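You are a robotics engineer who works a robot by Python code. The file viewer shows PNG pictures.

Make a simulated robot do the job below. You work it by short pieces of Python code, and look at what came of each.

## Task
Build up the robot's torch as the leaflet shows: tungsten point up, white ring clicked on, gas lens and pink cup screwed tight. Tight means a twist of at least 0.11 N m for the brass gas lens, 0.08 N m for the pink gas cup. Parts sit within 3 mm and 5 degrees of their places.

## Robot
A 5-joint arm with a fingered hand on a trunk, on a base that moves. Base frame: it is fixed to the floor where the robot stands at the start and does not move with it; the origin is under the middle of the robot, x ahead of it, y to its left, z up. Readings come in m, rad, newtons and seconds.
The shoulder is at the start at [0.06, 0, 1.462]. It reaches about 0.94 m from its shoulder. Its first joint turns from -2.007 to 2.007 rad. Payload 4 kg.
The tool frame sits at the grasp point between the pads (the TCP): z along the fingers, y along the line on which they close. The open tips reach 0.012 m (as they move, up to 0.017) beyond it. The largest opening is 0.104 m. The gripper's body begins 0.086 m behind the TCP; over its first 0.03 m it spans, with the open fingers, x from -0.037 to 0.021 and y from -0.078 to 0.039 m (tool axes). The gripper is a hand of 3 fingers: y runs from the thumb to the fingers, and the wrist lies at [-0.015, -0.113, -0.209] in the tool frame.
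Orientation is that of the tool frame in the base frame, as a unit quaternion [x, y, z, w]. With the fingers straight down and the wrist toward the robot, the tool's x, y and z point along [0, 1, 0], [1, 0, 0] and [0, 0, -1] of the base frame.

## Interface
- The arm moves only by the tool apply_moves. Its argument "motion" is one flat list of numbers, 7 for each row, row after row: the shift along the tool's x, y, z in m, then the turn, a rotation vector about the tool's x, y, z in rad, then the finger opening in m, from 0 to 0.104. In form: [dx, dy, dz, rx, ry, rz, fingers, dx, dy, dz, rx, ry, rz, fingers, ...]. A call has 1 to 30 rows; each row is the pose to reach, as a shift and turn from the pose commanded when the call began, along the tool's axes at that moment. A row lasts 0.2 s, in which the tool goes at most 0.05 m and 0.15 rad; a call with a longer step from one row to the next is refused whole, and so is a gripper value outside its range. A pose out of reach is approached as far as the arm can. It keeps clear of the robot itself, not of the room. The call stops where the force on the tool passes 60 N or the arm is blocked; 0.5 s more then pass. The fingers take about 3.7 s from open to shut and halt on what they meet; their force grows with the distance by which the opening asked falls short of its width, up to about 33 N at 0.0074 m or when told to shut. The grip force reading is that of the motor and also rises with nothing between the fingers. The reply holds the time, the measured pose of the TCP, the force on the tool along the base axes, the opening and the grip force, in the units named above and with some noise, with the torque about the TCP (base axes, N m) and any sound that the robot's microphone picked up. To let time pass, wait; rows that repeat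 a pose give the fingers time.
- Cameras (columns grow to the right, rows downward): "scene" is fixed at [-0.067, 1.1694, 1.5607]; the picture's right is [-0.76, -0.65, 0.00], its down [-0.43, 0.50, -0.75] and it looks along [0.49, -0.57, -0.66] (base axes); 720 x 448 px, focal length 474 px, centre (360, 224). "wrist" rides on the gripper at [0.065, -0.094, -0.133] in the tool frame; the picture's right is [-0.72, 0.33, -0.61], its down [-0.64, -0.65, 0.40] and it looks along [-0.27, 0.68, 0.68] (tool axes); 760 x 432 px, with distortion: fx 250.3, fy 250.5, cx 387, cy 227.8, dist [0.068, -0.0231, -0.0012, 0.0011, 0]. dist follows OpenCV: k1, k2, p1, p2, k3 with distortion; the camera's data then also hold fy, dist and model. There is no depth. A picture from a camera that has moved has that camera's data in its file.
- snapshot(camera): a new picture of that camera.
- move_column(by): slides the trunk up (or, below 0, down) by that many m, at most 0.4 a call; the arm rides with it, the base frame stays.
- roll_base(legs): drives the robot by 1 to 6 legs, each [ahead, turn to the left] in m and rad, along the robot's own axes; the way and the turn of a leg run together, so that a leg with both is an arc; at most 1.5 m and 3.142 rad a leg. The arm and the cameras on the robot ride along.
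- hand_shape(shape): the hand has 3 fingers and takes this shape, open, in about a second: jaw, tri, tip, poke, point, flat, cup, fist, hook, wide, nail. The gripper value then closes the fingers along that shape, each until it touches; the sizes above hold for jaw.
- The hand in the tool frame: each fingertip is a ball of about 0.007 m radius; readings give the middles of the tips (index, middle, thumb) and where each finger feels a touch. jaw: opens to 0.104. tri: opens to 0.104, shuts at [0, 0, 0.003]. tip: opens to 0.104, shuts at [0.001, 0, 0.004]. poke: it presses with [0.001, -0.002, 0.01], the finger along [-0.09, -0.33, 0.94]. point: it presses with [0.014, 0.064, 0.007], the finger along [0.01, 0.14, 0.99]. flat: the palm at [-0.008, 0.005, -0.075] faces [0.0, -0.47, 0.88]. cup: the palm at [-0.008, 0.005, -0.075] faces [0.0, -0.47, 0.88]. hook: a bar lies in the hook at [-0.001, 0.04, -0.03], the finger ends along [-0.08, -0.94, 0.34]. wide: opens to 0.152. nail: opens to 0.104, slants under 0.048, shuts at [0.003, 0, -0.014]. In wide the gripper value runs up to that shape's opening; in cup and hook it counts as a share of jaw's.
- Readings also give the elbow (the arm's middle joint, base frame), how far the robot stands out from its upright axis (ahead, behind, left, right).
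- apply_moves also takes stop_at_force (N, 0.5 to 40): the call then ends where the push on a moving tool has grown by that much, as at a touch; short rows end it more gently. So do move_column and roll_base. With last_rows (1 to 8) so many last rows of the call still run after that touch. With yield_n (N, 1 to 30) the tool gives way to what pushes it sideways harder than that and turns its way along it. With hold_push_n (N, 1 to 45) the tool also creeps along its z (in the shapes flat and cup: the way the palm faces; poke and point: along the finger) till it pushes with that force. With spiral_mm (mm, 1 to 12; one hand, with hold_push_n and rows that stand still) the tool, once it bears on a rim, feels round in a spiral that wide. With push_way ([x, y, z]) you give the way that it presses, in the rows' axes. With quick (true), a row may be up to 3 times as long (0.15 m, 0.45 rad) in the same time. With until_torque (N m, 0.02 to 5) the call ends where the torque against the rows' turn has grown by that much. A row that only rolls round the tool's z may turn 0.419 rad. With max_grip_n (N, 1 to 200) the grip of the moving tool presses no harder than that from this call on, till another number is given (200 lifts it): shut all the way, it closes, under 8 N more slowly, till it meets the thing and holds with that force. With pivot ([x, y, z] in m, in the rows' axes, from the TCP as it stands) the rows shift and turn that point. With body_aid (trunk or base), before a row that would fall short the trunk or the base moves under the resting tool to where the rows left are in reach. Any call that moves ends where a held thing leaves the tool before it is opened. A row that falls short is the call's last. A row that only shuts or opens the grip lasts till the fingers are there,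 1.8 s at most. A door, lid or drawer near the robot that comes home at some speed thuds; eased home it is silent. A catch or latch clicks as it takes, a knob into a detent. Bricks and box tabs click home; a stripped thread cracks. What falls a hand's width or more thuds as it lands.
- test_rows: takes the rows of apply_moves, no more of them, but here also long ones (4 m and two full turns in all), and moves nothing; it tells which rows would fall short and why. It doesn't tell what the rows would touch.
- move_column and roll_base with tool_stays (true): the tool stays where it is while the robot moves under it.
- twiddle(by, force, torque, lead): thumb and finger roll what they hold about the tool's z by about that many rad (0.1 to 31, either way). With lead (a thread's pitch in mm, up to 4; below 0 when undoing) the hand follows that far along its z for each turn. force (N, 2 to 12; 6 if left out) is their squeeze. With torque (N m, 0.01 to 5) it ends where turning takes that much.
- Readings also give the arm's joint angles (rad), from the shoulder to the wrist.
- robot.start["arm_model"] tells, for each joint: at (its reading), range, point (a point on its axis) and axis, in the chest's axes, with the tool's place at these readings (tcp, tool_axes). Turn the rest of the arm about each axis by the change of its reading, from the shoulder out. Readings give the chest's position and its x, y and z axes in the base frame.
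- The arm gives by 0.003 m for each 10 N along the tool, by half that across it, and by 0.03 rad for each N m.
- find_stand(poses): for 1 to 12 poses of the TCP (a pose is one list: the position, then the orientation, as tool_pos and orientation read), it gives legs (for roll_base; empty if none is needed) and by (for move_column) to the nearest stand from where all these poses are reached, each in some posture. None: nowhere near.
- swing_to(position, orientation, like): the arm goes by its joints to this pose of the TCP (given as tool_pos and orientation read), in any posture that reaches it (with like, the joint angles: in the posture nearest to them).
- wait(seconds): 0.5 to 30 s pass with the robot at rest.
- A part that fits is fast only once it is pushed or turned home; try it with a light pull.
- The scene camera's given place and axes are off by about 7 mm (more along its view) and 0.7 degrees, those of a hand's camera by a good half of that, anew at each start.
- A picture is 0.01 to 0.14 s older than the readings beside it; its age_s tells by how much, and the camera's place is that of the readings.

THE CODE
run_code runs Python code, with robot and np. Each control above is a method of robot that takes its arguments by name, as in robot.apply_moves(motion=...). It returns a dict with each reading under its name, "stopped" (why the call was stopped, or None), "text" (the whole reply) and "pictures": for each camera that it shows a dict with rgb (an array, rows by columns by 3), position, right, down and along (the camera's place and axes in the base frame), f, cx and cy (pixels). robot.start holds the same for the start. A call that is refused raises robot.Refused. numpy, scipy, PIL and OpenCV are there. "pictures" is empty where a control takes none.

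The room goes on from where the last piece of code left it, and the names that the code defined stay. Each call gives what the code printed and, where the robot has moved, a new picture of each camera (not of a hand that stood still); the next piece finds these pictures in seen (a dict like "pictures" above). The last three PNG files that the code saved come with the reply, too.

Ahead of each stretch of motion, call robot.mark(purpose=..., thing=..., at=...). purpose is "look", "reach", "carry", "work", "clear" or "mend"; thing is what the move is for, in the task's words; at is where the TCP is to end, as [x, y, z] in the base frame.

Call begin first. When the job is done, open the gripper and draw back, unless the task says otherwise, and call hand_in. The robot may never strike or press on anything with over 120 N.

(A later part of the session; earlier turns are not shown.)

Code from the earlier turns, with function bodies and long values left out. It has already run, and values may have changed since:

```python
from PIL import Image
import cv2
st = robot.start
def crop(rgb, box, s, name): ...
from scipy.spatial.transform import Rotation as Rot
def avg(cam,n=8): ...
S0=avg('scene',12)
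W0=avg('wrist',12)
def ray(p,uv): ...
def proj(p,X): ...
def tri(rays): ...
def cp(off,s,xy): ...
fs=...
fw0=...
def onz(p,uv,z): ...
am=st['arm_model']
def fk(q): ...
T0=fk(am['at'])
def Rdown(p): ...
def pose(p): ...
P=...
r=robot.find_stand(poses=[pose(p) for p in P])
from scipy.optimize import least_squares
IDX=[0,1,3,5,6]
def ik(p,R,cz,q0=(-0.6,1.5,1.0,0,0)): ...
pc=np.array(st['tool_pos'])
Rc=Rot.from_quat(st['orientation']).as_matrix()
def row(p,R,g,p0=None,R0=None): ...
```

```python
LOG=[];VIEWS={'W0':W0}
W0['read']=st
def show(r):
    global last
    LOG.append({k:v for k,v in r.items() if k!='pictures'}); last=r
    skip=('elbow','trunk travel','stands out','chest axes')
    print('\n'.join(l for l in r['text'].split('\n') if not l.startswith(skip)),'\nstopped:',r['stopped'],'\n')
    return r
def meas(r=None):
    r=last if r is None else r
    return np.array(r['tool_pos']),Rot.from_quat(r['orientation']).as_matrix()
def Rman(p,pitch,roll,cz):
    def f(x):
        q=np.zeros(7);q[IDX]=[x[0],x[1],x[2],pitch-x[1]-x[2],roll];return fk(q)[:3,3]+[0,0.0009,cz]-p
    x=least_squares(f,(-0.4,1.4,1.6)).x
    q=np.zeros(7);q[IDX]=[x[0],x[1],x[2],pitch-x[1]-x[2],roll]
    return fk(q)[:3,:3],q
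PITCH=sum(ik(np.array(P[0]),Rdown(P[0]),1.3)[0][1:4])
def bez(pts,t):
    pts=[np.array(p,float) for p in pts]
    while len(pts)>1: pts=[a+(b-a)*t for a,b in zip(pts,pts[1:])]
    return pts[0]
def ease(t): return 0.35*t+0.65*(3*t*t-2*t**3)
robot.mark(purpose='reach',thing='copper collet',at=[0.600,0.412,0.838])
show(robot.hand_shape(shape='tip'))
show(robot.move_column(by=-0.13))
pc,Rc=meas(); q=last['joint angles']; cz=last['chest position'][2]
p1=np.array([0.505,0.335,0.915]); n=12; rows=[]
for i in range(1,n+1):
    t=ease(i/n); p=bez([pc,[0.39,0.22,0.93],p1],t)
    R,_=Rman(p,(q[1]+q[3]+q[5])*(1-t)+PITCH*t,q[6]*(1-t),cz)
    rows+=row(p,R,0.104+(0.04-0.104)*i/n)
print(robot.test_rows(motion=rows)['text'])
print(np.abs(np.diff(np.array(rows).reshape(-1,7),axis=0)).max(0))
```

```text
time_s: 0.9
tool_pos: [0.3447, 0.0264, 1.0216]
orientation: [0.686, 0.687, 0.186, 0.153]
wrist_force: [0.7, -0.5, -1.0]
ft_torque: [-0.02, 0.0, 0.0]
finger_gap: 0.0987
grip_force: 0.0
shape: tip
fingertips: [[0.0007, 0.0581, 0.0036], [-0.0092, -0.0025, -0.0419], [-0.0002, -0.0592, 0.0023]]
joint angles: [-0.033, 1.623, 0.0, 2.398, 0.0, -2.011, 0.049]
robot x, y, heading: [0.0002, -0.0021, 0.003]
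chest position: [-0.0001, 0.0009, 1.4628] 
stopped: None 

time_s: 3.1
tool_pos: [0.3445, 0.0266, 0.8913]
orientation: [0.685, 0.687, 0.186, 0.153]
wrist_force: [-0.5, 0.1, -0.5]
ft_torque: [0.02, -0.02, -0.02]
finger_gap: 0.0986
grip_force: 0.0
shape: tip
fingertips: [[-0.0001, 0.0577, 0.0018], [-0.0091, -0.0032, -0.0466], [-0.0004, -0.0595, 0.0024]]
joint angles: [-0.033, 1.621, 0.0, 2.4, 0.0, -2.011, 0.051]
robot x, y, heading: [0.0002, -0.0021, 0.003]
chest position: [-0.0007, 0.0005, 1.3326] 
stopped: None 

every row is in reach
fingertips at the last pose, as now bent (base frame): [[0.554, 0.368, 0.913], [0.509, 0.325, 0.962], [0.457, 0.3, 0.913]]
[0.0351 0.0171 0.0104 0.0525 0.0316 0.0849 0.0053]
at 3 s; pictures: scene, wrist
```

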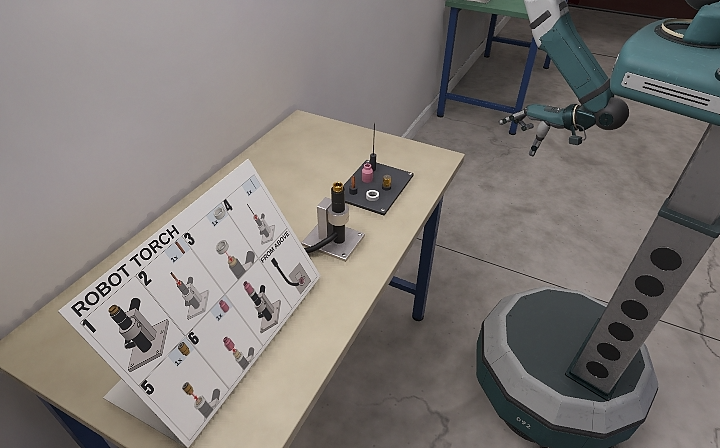

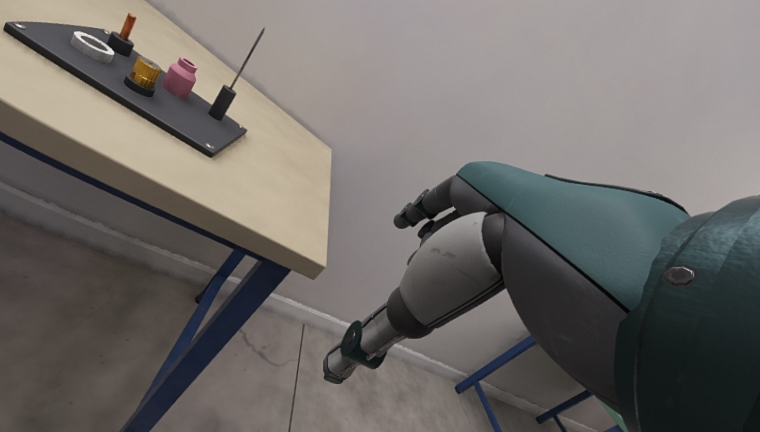

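```python
def grab(name,n=6,ns=3):
    w=avg('wrist',n); w['read']={k:v for k,v in last.items() if k!='pictures'}; w.pop('all'); w.pop('r'); VIEWS['W'+name]=w
    s=avg('scene',ns); s['read']=w['read']; s.pop('all'); s.pop('r'); VIEWS['S'+name]=s
    return w,s
VIEWS['S0']=S0; S0['read']=st
grab('1')
show(robot.apply_moves(motion=rows))
pc=p1.copy(); Rc=R.copy()
w,s=grab('2')
pm,Rm=meas(); print(pm-pc, Rot.from_matrix(Rc.T@Rm).as_rotvec())
crop(w['rgb'],(0,0,760,432),2,'w.png')
for k in ('W0','W1','W2'):
    v=VIEWS[k]; p_,R_=meas(v['read']); print(R_.T@(v['position']-p_), R_.T@v['right'],R_.T@v['down'],R_.T@v['along'])
```

```text
time_s: 6.0
tool_pos: [0.5064, 0.3353, 0.9159]
orientation: [0.46, 0.888, -0.002, 0.0]
wrist_force: [-0.5, 0.1, 0.3]
ft_torque: [0.0, 0.01, -0.02]
finger_gap: 0.0419
grip_force: 2.3
shape: tip
fingertips: [[-0.0007, 0.0267, 0.0037], [-0.0089, -0.0047, -0.047], [0.0005, -0.0291, 0.0029]]
joint angles: [-0.618, 1.084, 0.0, 1.799, 0.0, -0.384, 0.002]
joints allow a turn about the tool's z of: [0.0, 0.0]
robot x, y, heading: [0.0002, -0.0021, 0.003]
chest position: [-0.0006, 0.0008, 1.3327] 
stopped: None 

[0.0014 0.0003 0.0009] [ 0.0036 -0.0019  0.0022]
[ 0.0665 -0.0934 -0.1314] [-0.7191  0.3269 -0.6131] [-0.6409 -0.6531  0.4034] [-0.2686  0.683   0.6792]
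[ 0.0657 -0.0922 -0.1332] [-0.7196  0.3255 -0.6133] [-0.6393 -0.6553  0.4023] [-0.271   0.6816  0.6797]
[ 0.0646 -0.0946 -0.1339] [-0.7203  0.3275 -0.6114] [-0.6405 -0.6522  0.4053] [-0.266   0.6836  0.6797]
at 6 s; pictures: scene, wrist, w.png
```

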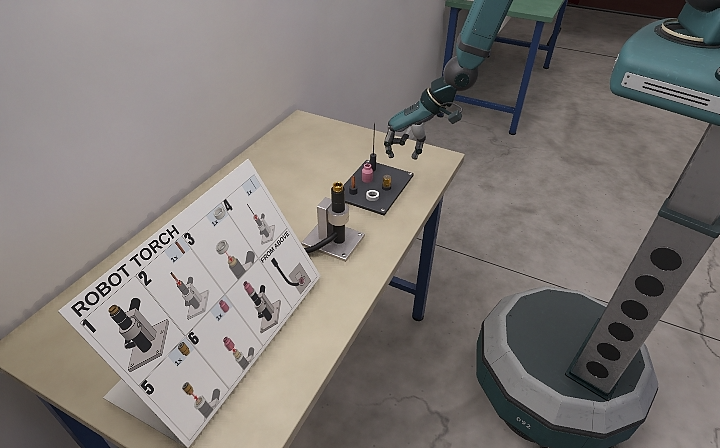

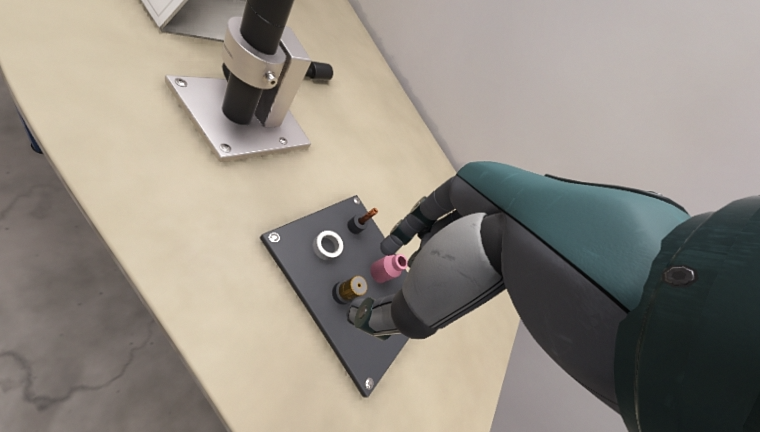

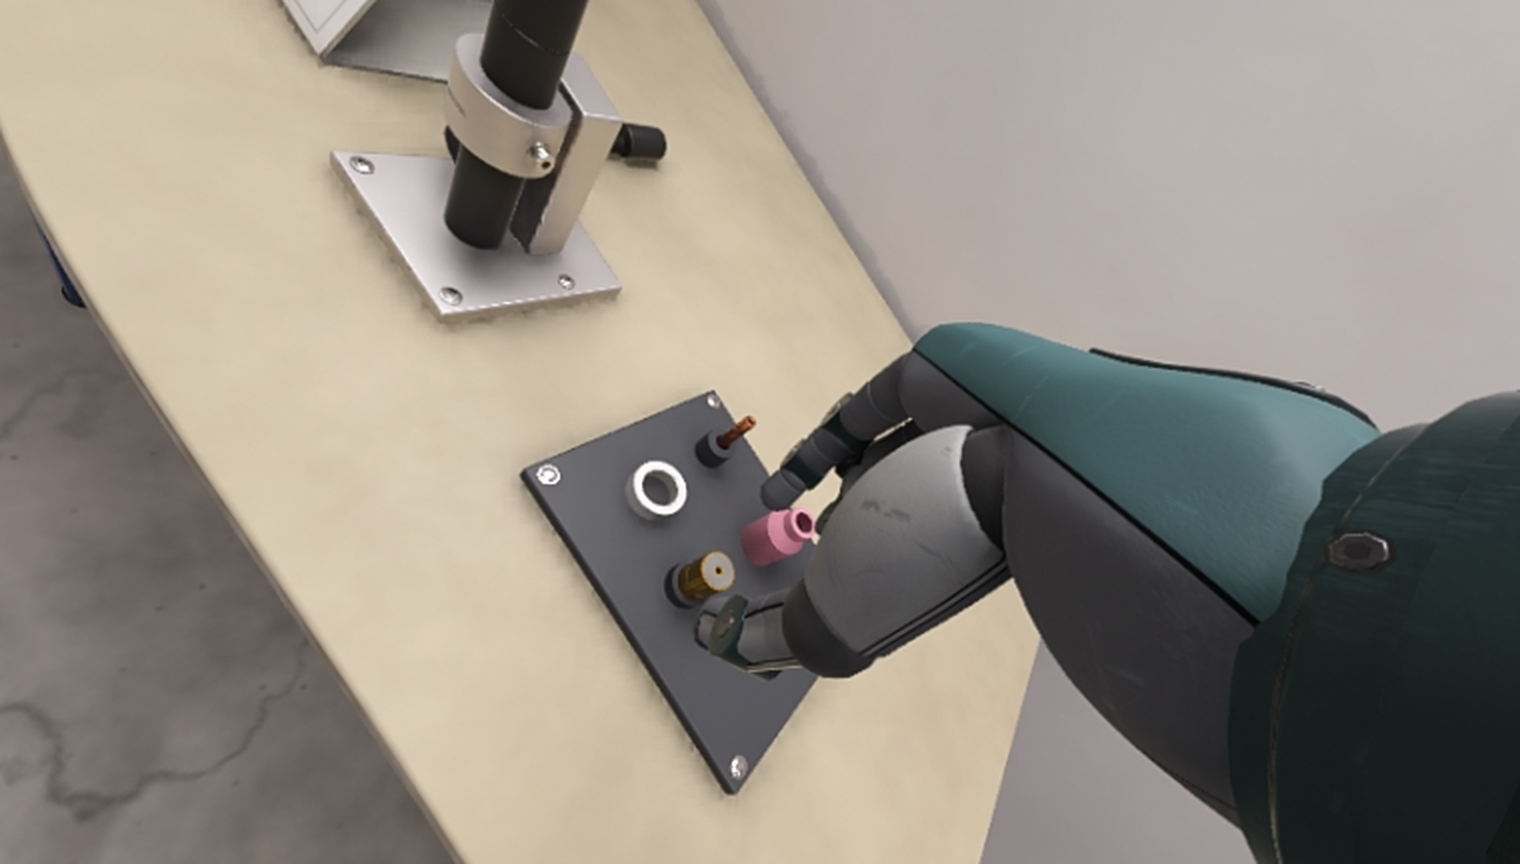

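```python
for k in ('position','right','down','along'): print(k,last['pictures']['wrist'][k],VIEWS['W2'][k],seen['wrist'][k])
for k in ('W0','W1','W2'):
    v=VIEWS[k]; rd=v['read']; T=fk(rd['joint angles']); C=np.array(rd['chest axes']).T
    p_=C@T[:3,3]+rd['chest position']; R_=C@T[:3,:3]
    print(p_,rd['tool_pos'],rd['chest axes']); print('   ',R_.T@(v['position']-p_), R_.T@v['right'],R_.T@v['down'],R_.T@v['along'])
from PIL import ImageDraw
def zoom(v,box,s,name,pts=None,lines=None,gamma=1.0,grid=10):
    a=np.clip(v['rgb'] if isinstance(v,dict) else v,0,255).astype(np.float32)
    a=a[box[1]:box[3],box[0]:box[2]]
    a=cv2.resize(a,None,fx=s,fy=s,interpolation=cv2.INTER_CUBIC)
    a=255*(np.clip(a,0,255)/255)**gamma
    im=Image.fromarray(a.astype(np.uint8)); d=ImageDraw.Draw(im)
    f=lambda uv:((uv[0]-box[0])*s,(uv[1]-box[1])*s)
    for uv in (pts if pts is not None else []):
        x,y=f(uv); d.line([x-5,y,x+5,y],fill=(0,255,0)); d.line([x,y-5,x,y+5],fill=(0,255,0))
    for L in (lines or []): d.line([f(uv) for uv in L],fill=(0,255,255))
    if name: im.save(name)
    return im
zoom(VIEWS['W1'],(0,0,280,170),5,'a.png')
zoom(VIEWS['W2'],(250,185,430,405),6,'b.png')
zoom(VIEWS['W2'],(150,0,340,170),7,'c.png')
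```

```text
Traceback (most recent call last):
  File "code8", line 2, in <module>
    for k in ('position','right','down','along'): print(k,last['pictures']['wrist'][k],VIEWS['W2'][k],seen['wrist'][k])
                                                          ~~~~~~~~~~~~~~~~^^^^^^^^^
KeyError: 'wrist'
at 6 s; pictures: none, as the robot has not moved
```

```python
for k in ('position','right','down','along'): print(k,VIEWS['W2'][k],seen['wrist'][k])
for k in ('W0','W1','W2'):
    v=VIEWS[k]; rd=v['read']; T=fk(rd['joint angles']); C=np.array(rd['chest axes']).T
    p_=C@T[:3,3]+rd['chest position']; R_=C@T[:3,:3]
    print(p_,rd['tool_pos'],rd['chest axes']); print('   ',R_.T@(v['position']-p_), R_.T@v['right'],R_.T@v['down'],R_.T@v['along'])
from PIL import ImageDraw
def zoom(v,box,s,name,pts=None,lines=None,gamma=1.0,grid=10):
    a=np.clip(v['rgb'] if isinstance(v,dict) else v,0,255).astype(np.float32)
    a=a[box[1]:box[3],box[0]:box[2]]
    a=cv2.resize(a,None,fx=s,fy=s,interpolation=cv2.INTER_CUBIC)
    a=255*(np.clip(a,0,255)/255)**gamma
    im=Image.fromarray(a.astype(np.uint8)); d=ImageDraw.Draw(im)
    f=lambda uv:((uv[0]-box[0])*s,(uv[1]-box[1])*s)
    for uv in (pts if pts is not None else []):
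        x,y=f(uv); d.line([x-5,y,x+5,y],fill=(0,255,0)); d.line([x,y-5,x,y+5],fill=(0,255,0))
    for L in (lines or []): d.line([f(uv) for uv in L],fill=(0,255,255))
    if name: im.save(name)
    return im
zoom(VIEWS['W1'],(0,0,280,170),5,'a.png')
zoom(VIEWS['W2'],(250,185,430,405),6,'b.png')
zoom(VIEWS['W2'],(150,0,340,170),7,'c.png')
```

```text
position [0.3921 0.334  1.05  ] [0.3921 0.334  1.05  ]
right [ 0.6842 -0.3973  0.6116] [ 0.6842 -0.3973  0.6116]
down [-0.164  -0.9009 -0.4018] [-0.164  -0.9009 -0.4018]
along [ 0.7106  0.1747 -0.6816] [ 0.7106  0.1747 -0.6816]
[0.3451 0.027  1.0216] [0.3447, 0.0264, 1.0216] [[1.0, 0.0, 0.0], [0.0, 1.0, -0.0001], [0.0, 0.0001, 1.0]]
    [ 0.0658 -0.0936 -0.1318] [-0.7195  0.3275 -0.6122] [-0.6406 -0.6534  0.4033] [-0.268   0.6824  0.6801]
[0.3447 0.0267 0.8921] [0.3445, 0.0266, 0.8913] [[1.0, 0.0, 0.0001], [0.0, 1.0, 0.0], [-0.0001, 0.0, 1.0]]
    [ 0.0653 -0.0929 -0.1326] [-0.7185  0.3282 -0.6131] [-0.6414 -0.6536  0.4017] [-0.269   0.6819  0.6802]
[0.5047 0.3357 0.9156] [0.5064, 0.3353, 0.9159] [[1.0, 0.0, 0.0], [0.0, 1.0, -0.0002], [0.0, 0.0002, 1.0]]
    [ 0.0638 -0.0933 -0.134 ] [-0.719   0.3266 -0.6134] [-0.6407 -0.6533  0.4032] [-0.269   0.6831  0.6791]
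at 6 s; pictures: a.png, b.png, c.png
```

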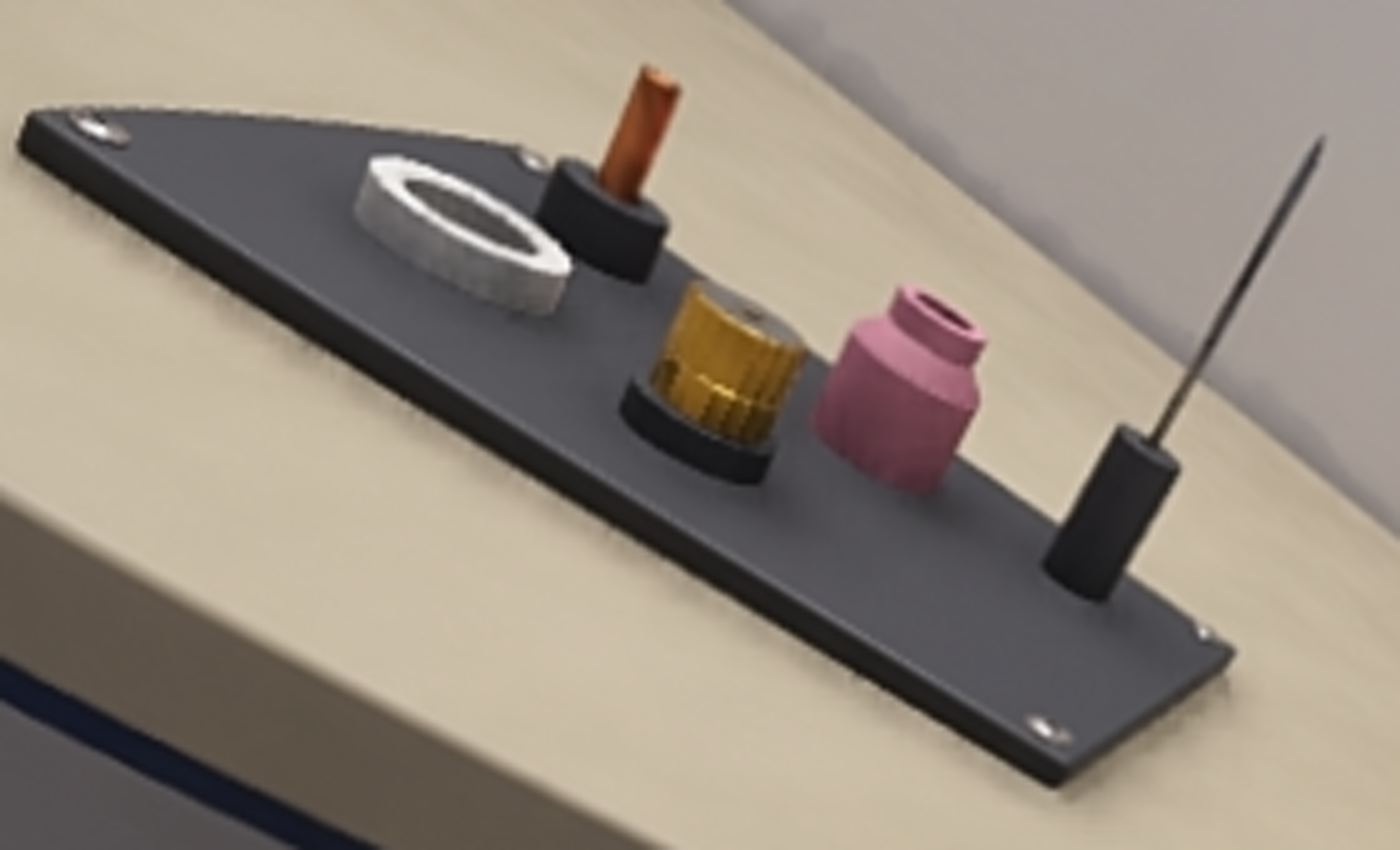

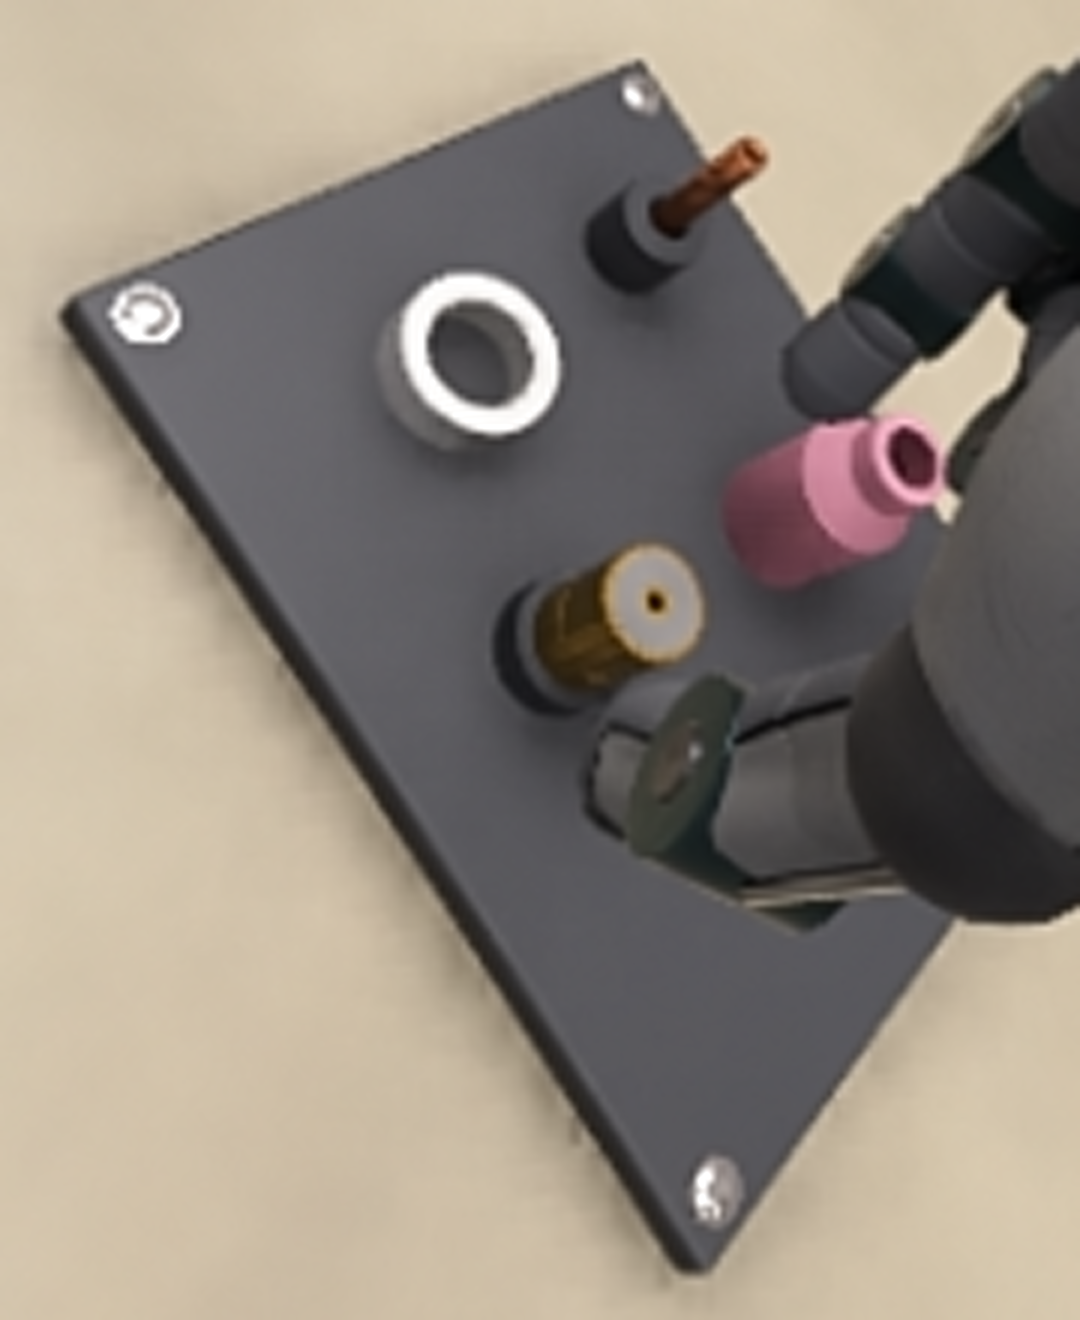

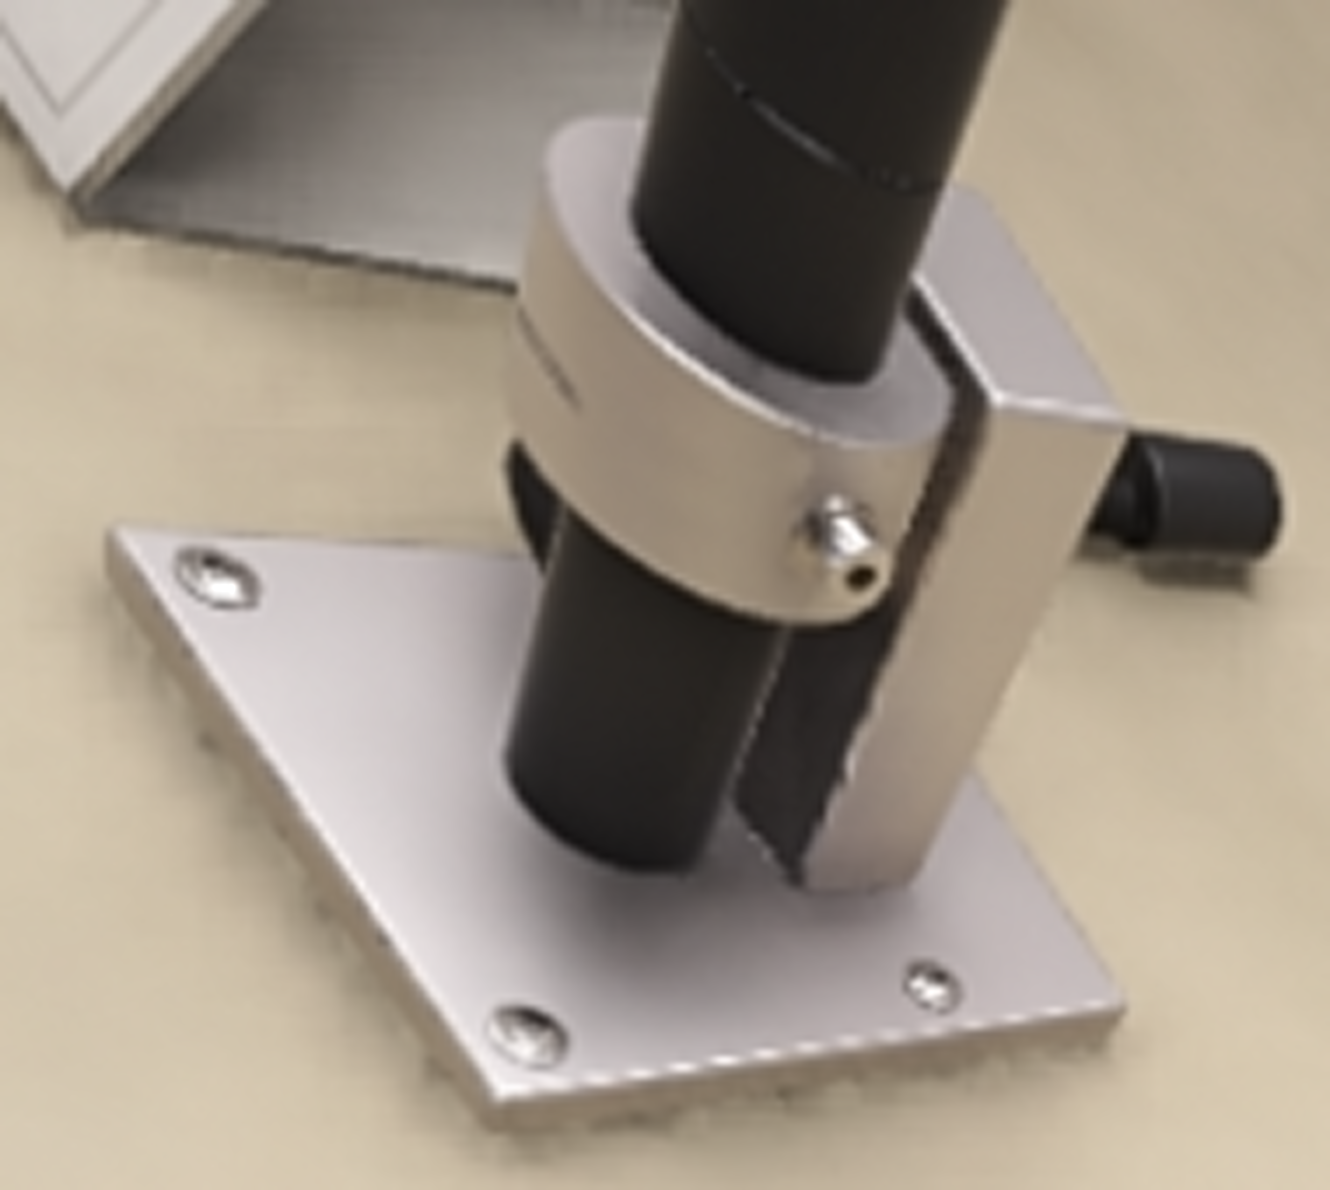

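```python
OBS={}
def add(view,off,s,**kw):
    OBS.setdefault(view,{}).update({k:cp(off,s,v) for k,v in kw.items()})
OBS['S0']=dict(fs); OBS['W0']=dict(fw0)
add('S0',(295,170),11,tNR=(712,703),tNL=(537,933))
add('W1',(0,0),5,wtip=(1323,136),whold=(1148,446),cup=(942,313),lens=(753,315),collet=(662,76),chold=(614,194),ring=(472,214),sNR=(1049,729),sFR=(1205,630),sFL=(535,160),sNL=(99,128))
add('W2',(250,185),6,cup=(910,459),lens=(655,601),collet=(752,153),chold=(666,219),ring=(480,353),sNR=(717,1191),sFL=(642,95),sNL=(145,314))
add('W2',(150,0),7,tNR=(529,1035),tNL=(217,576),tFR=(932,985))
TIPS=[('W0',0,cp((300,150),5,(479,335))),('W0',1,cp((300,150),5,(550,397))),('W2',0,cp((250,185),6,(831,367)))]
# nominal hand-eye
HE_t=np.array([0.0652,-0.0935,-0.1330]); HE_R=Rot.from_matrix(np.array([[-0.7193,0.327,-0.613],[-0.6406,-0.6534,0.4032],[-0.2685,0.6826,0.6797]]).T).as_matrix()
def camR(v): return Rot.from_matrix(np.array([v['right'],v['down'],v['along']]).T).as_matrix()
def toolof(v):
    R=camR(v)@HE_R.T; return v['position']-R@HE_t,R
def corr(v,d):
    R=camR(v); q={k:x for k,x in v.items()}
    q['position']=v['position']+R@d[:3]; R2=R@Rot.from_rotvec(d[3:6]).as_matrix()
    q['right'],q['down'],q['along']=R2.T
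    return q
LM={};CAL={'W':np.zeros(6),'S':np.zeros(6)};DV={}
def cam(name): return corr(VIEWS[name],CAL[name[0]]+DV.get(name,0))
def BA(sv=(0.0002,0.0005),verbose=True):
    cnt={}
    for v in OBS:
        for k in OBS[v]: cnt.setdefault(k,[]).append(v)
    ks=[k for k in cnt if len(cnt[k])>1]; ws=[v for v in OBS if v[0]=='W']
    X0=[tri([ray(VIEWS[v],OBS[v][k]) for v in cnt[k]])[0] for k in ks]
    def un(x): return {'W':x[:6],'S':x[6:12]},dict(zip(ws,x[12:12+6*len(ws)].reshape(-1,6))),dict(zip(ks,x[12+6*len(ws):].reshape(-1,3)))
    def f(x,pr=False):
        c,dv,L=un(x); r=[c['W']/([0.003]*3+[0.006]*3),c['S']/([0.006,0.006,0.01]+[0.012]*3)]
        for v in ws: r.append(dv[v]/([sv[0]]*3+[sv[1]]*3))
        for v in OBS:
            kk=[k for k in OBS[v] if k in L]
            if not kk: continue
            e=proj(corr(VIEWS[v],c[v[0]]+dv.get(v,0)),np.array([L[k] for k in kk]))-np.array([OBS[v][k] for k in kk])
            r.append(e.ravel()/0.3)
            if pr: print(v,' '.join('%s(%.1f,%.1f)'%(k,*a) for k,a in zip(kk,e)))
        for v,i,uv in TIPS:
            p,R=toolof(VIEWS['W'+v[1:]]); e=proj(corr(VIEWS[v],c[v[0]]),p+R@VIEWS[v]['read']['fingertips'][i])[0]-uv
            r.append(e/1.0)
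            if pr: print('tip',v,i,e)
        for g in (['sNR','sNL','sFR','sFL'],['tNR','tNL','tFR']):
            z=np.array([L[k][2] for k in g if k in L]); r.append((z-z.mean())/0.0002)
        return np.concatenate(r)
    s=least_squares(f,np.r_[np.zeros(12+6*len(ws)),np.ravel(X0)],loss='soft_l1',f_scale=2,x_scale=0.001)
    c,dv,L=un(s.x); CAL.update(c); LM.update(L); DV.update(dv)
    sd=np.sqrt(np.diag(np.linalg.inv(s.jac.T@s.jac))); cs,_,Ls=un(sd)
    if verbose:
        f(s.x,True)
    print('cost',s.cost)
    for k in c: print(k,c[k],'+-',cs[k])
    for k in L: print(k,L[k],'+-',Ls[k])
BA()
```

```text
S0 wtip(0.0,0.0) whold(-0.1,-0.1) cup(0.1,0.3) lens(-0.0,-0.1) collet(0.2,0.8) chold(-0.2,-0.8) ring(0.1,-0.0) sNR(-0.1,-0.3) sNL(0.1,0.3) sFR(-0.1,0.1) tNR(-0.0,-0.0) tNL(-0.1,-0.0)
W0 wtip(0.1,-0.0) whold(-0.2,0.1) cup(0.0,0.2) lens(0.2,0.2) collet(0.1,0.1) chold(-0.1,-0.1) ring(0.1,-0.3) sNR(0.1,0.1) sFR(-0.3,-0.2) sFL(0.2,-0.1)
W1 wtip(-0.1,-0.0) whold(0.2,-0.0) cup(0.2,-0.2) lens(-0.3,-0.1) collet(0.0,-0.1) chold(-0.0,0.1) ring(-0.2,0.2) sNR(0.1,-0.1) sFR(0.1,0.4) sFL(-0.1,0.2) sNL(-0.0,-0.4)
W2 cup(-0.1,-0.1) lens(0.1,-0.0) collet(0.1,-0.1) chold(-0.1,-0.0) ring(0.1,0.1) sNR(-0.2,-0.0) sFL(-0.2,-0.1) sNL(0.2,0.3) tNR(-0.0,0.0) tNL(-0.0,0.0)
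tip W0 0 [-0.3158 -0.7988]
tip W0 1 [-0.6489  0.0825]
tip W2 0 [0.6305 1.2448]
cost 23.424494612801016
W [ 0.0004  0.0044  0.0012  0.0031  0.0046 -0.0028] +- [0.0007 0.0007 0.0017 0.0024 0.0026 0.002 ]
S [ 0.0013  0.0009  0.0061  0.0055 -0.0024 -0.0139] +- [0.0048 0.0045 0.0052 0.0036 0.0042 0.0047]
wtip [0.6349 0.2923 0.939 ] +- [0.002  0.0009 0.0014]
whold [0.6354 0.2929 0.8387] +- [0.0019 0.0009 0.0015]
cup [0.6156 0.3398 0.8358] +- [0.0017 0.0008 0.0015]
lens [0.5527 0.3337 0.825 ] +- [0.0015 0.0007 0.0014]
collet [0.6056 0.4088 0.8394] +- [0.0015 0.0008 0.0016]
chold [0.6065 0.4093 0.8057] +- [0.0015 0.0008 0.0016]
ring [0.5536 0.3909 0.8005] +- [0.0014 0.0007 0.0015]
sNR [0.5444 0.2378 0.79  ] +- [0.0017 0.0006 0.0015]
sNL [0.5004 0.4144 0.79  ] +- [0.0013 0.0007 0.0015]
sFR [0.6721 0.2702 0.7901] +- [0.002  0.0009 0.0015]
tNR [0.4845 0.523  0.79  ] +- [0.0011 0.0009 0.0017]
tNL [0.465  0.6011 0.79  ] +- [0.001  0.0011 0.0018]
sFL [0.6285 0.4467 0.7901] +- [0.0015 0.0009 0.0015]
at 6 s; pictures: none, as the robot has not moved
```

```python
def path(pts,n,g0,g1=None,hold=0,eas=ease):
    g1=g0 if g1 is None else g1; rows=[]
    for i in range(1,n+1):
        p=bez([pc]+list(pts),eas(i/n)); R=Rdown(p); rows+=row(p,R,g0+(g1-g0)*i/n)
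    rows+=rows[-7:]*hold
    return rows,p,R
def go(pts,n,g0,g1=None,hold=0,eas=ease,**kw):
    global pc,Rc
    rows,p,R=path(pts,n,g0,g1,hold,eas)
    r=show(robot.apply_moves(motion=rows,**kw))
    pc,Rc=p,R
    return r
def where(name):
    p,R=toolof(VIEWS['W'+name]); print('tool by camera',p,'- commanded',p-pc,'tilt',Rot.from_matrix(Rdown(p).T@R).as_rotvec()); return p,R
go([[0.59,0.398,0.905],[0.606,0.409,0.865]],7,0.04,0.03)
w,s=grab('3'); where('3')
ks=list(LM); uv=proj(cam('W3'),np.array([LM[k] for k in ks])); print(dict(zip(ks,uv.round(1).tolist())))
zoom(w,(230,220,450,432),6,'a.png')
zoom(w,(0,0,380,260),4,'b.png')
zoom(s,(325,115,405,205),12,'c.png')
```

```text
time_s: 7.9
tool_pos: [0.6082, 0.4073, 0.8645]
orientation: [0.46, 0.888, -0.002, 0.0]
wrist_force: [-0.5, 0.3, 0.1]
ft_torque: [-0.01, 0.0, -0.02]
finger_gap: 0.0311
grip_force: 0.0
shape: tip
fingertips: [[-0.0005, 0.0211, 0.0047], [-0.0089, -0.0047, -0.047], [-0.0004, -0.0223, 0.0033]]
joint angles: [-0.616, 1.415, 0.0, 1.134, 0.0, -0.051, 0.0]
joints allow a turn about the tool's z of: [0.0, 0.0]
robot x, y, heading: [0.0002, -0.0021, 0.003]
chest position: [-0.0005, 0.0008, 1.3326] 
stopped: None 

tool by camera [0.6078 0.4066 0.8662] - commanded [ 0.0018 -0.0024  0.0012] tilt [ 0.0033 -0.0002 -0.0005]
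{'wtip': [612.4, 445.5], 'whold': [443.9, 418.5], 'cup': [397.7, 367.8], 'lens': [317.3, 443.3], 'collet': [354.6, 280.8], 'chold': [333.8, 290.5], 'ring': [274.4, 345.2], 'sNR': [337.5, 618.0], 'sNL': [158.7, 354.1], 'sFR': [435.2, 411.1], 'tNR': [77.6, 186.2], 'tNL': [11.2, 74.8], 'sFL': [331.5, 250.0]}
at 8 s; pictures: scene, wrist, a.png, b.png, c.png
```

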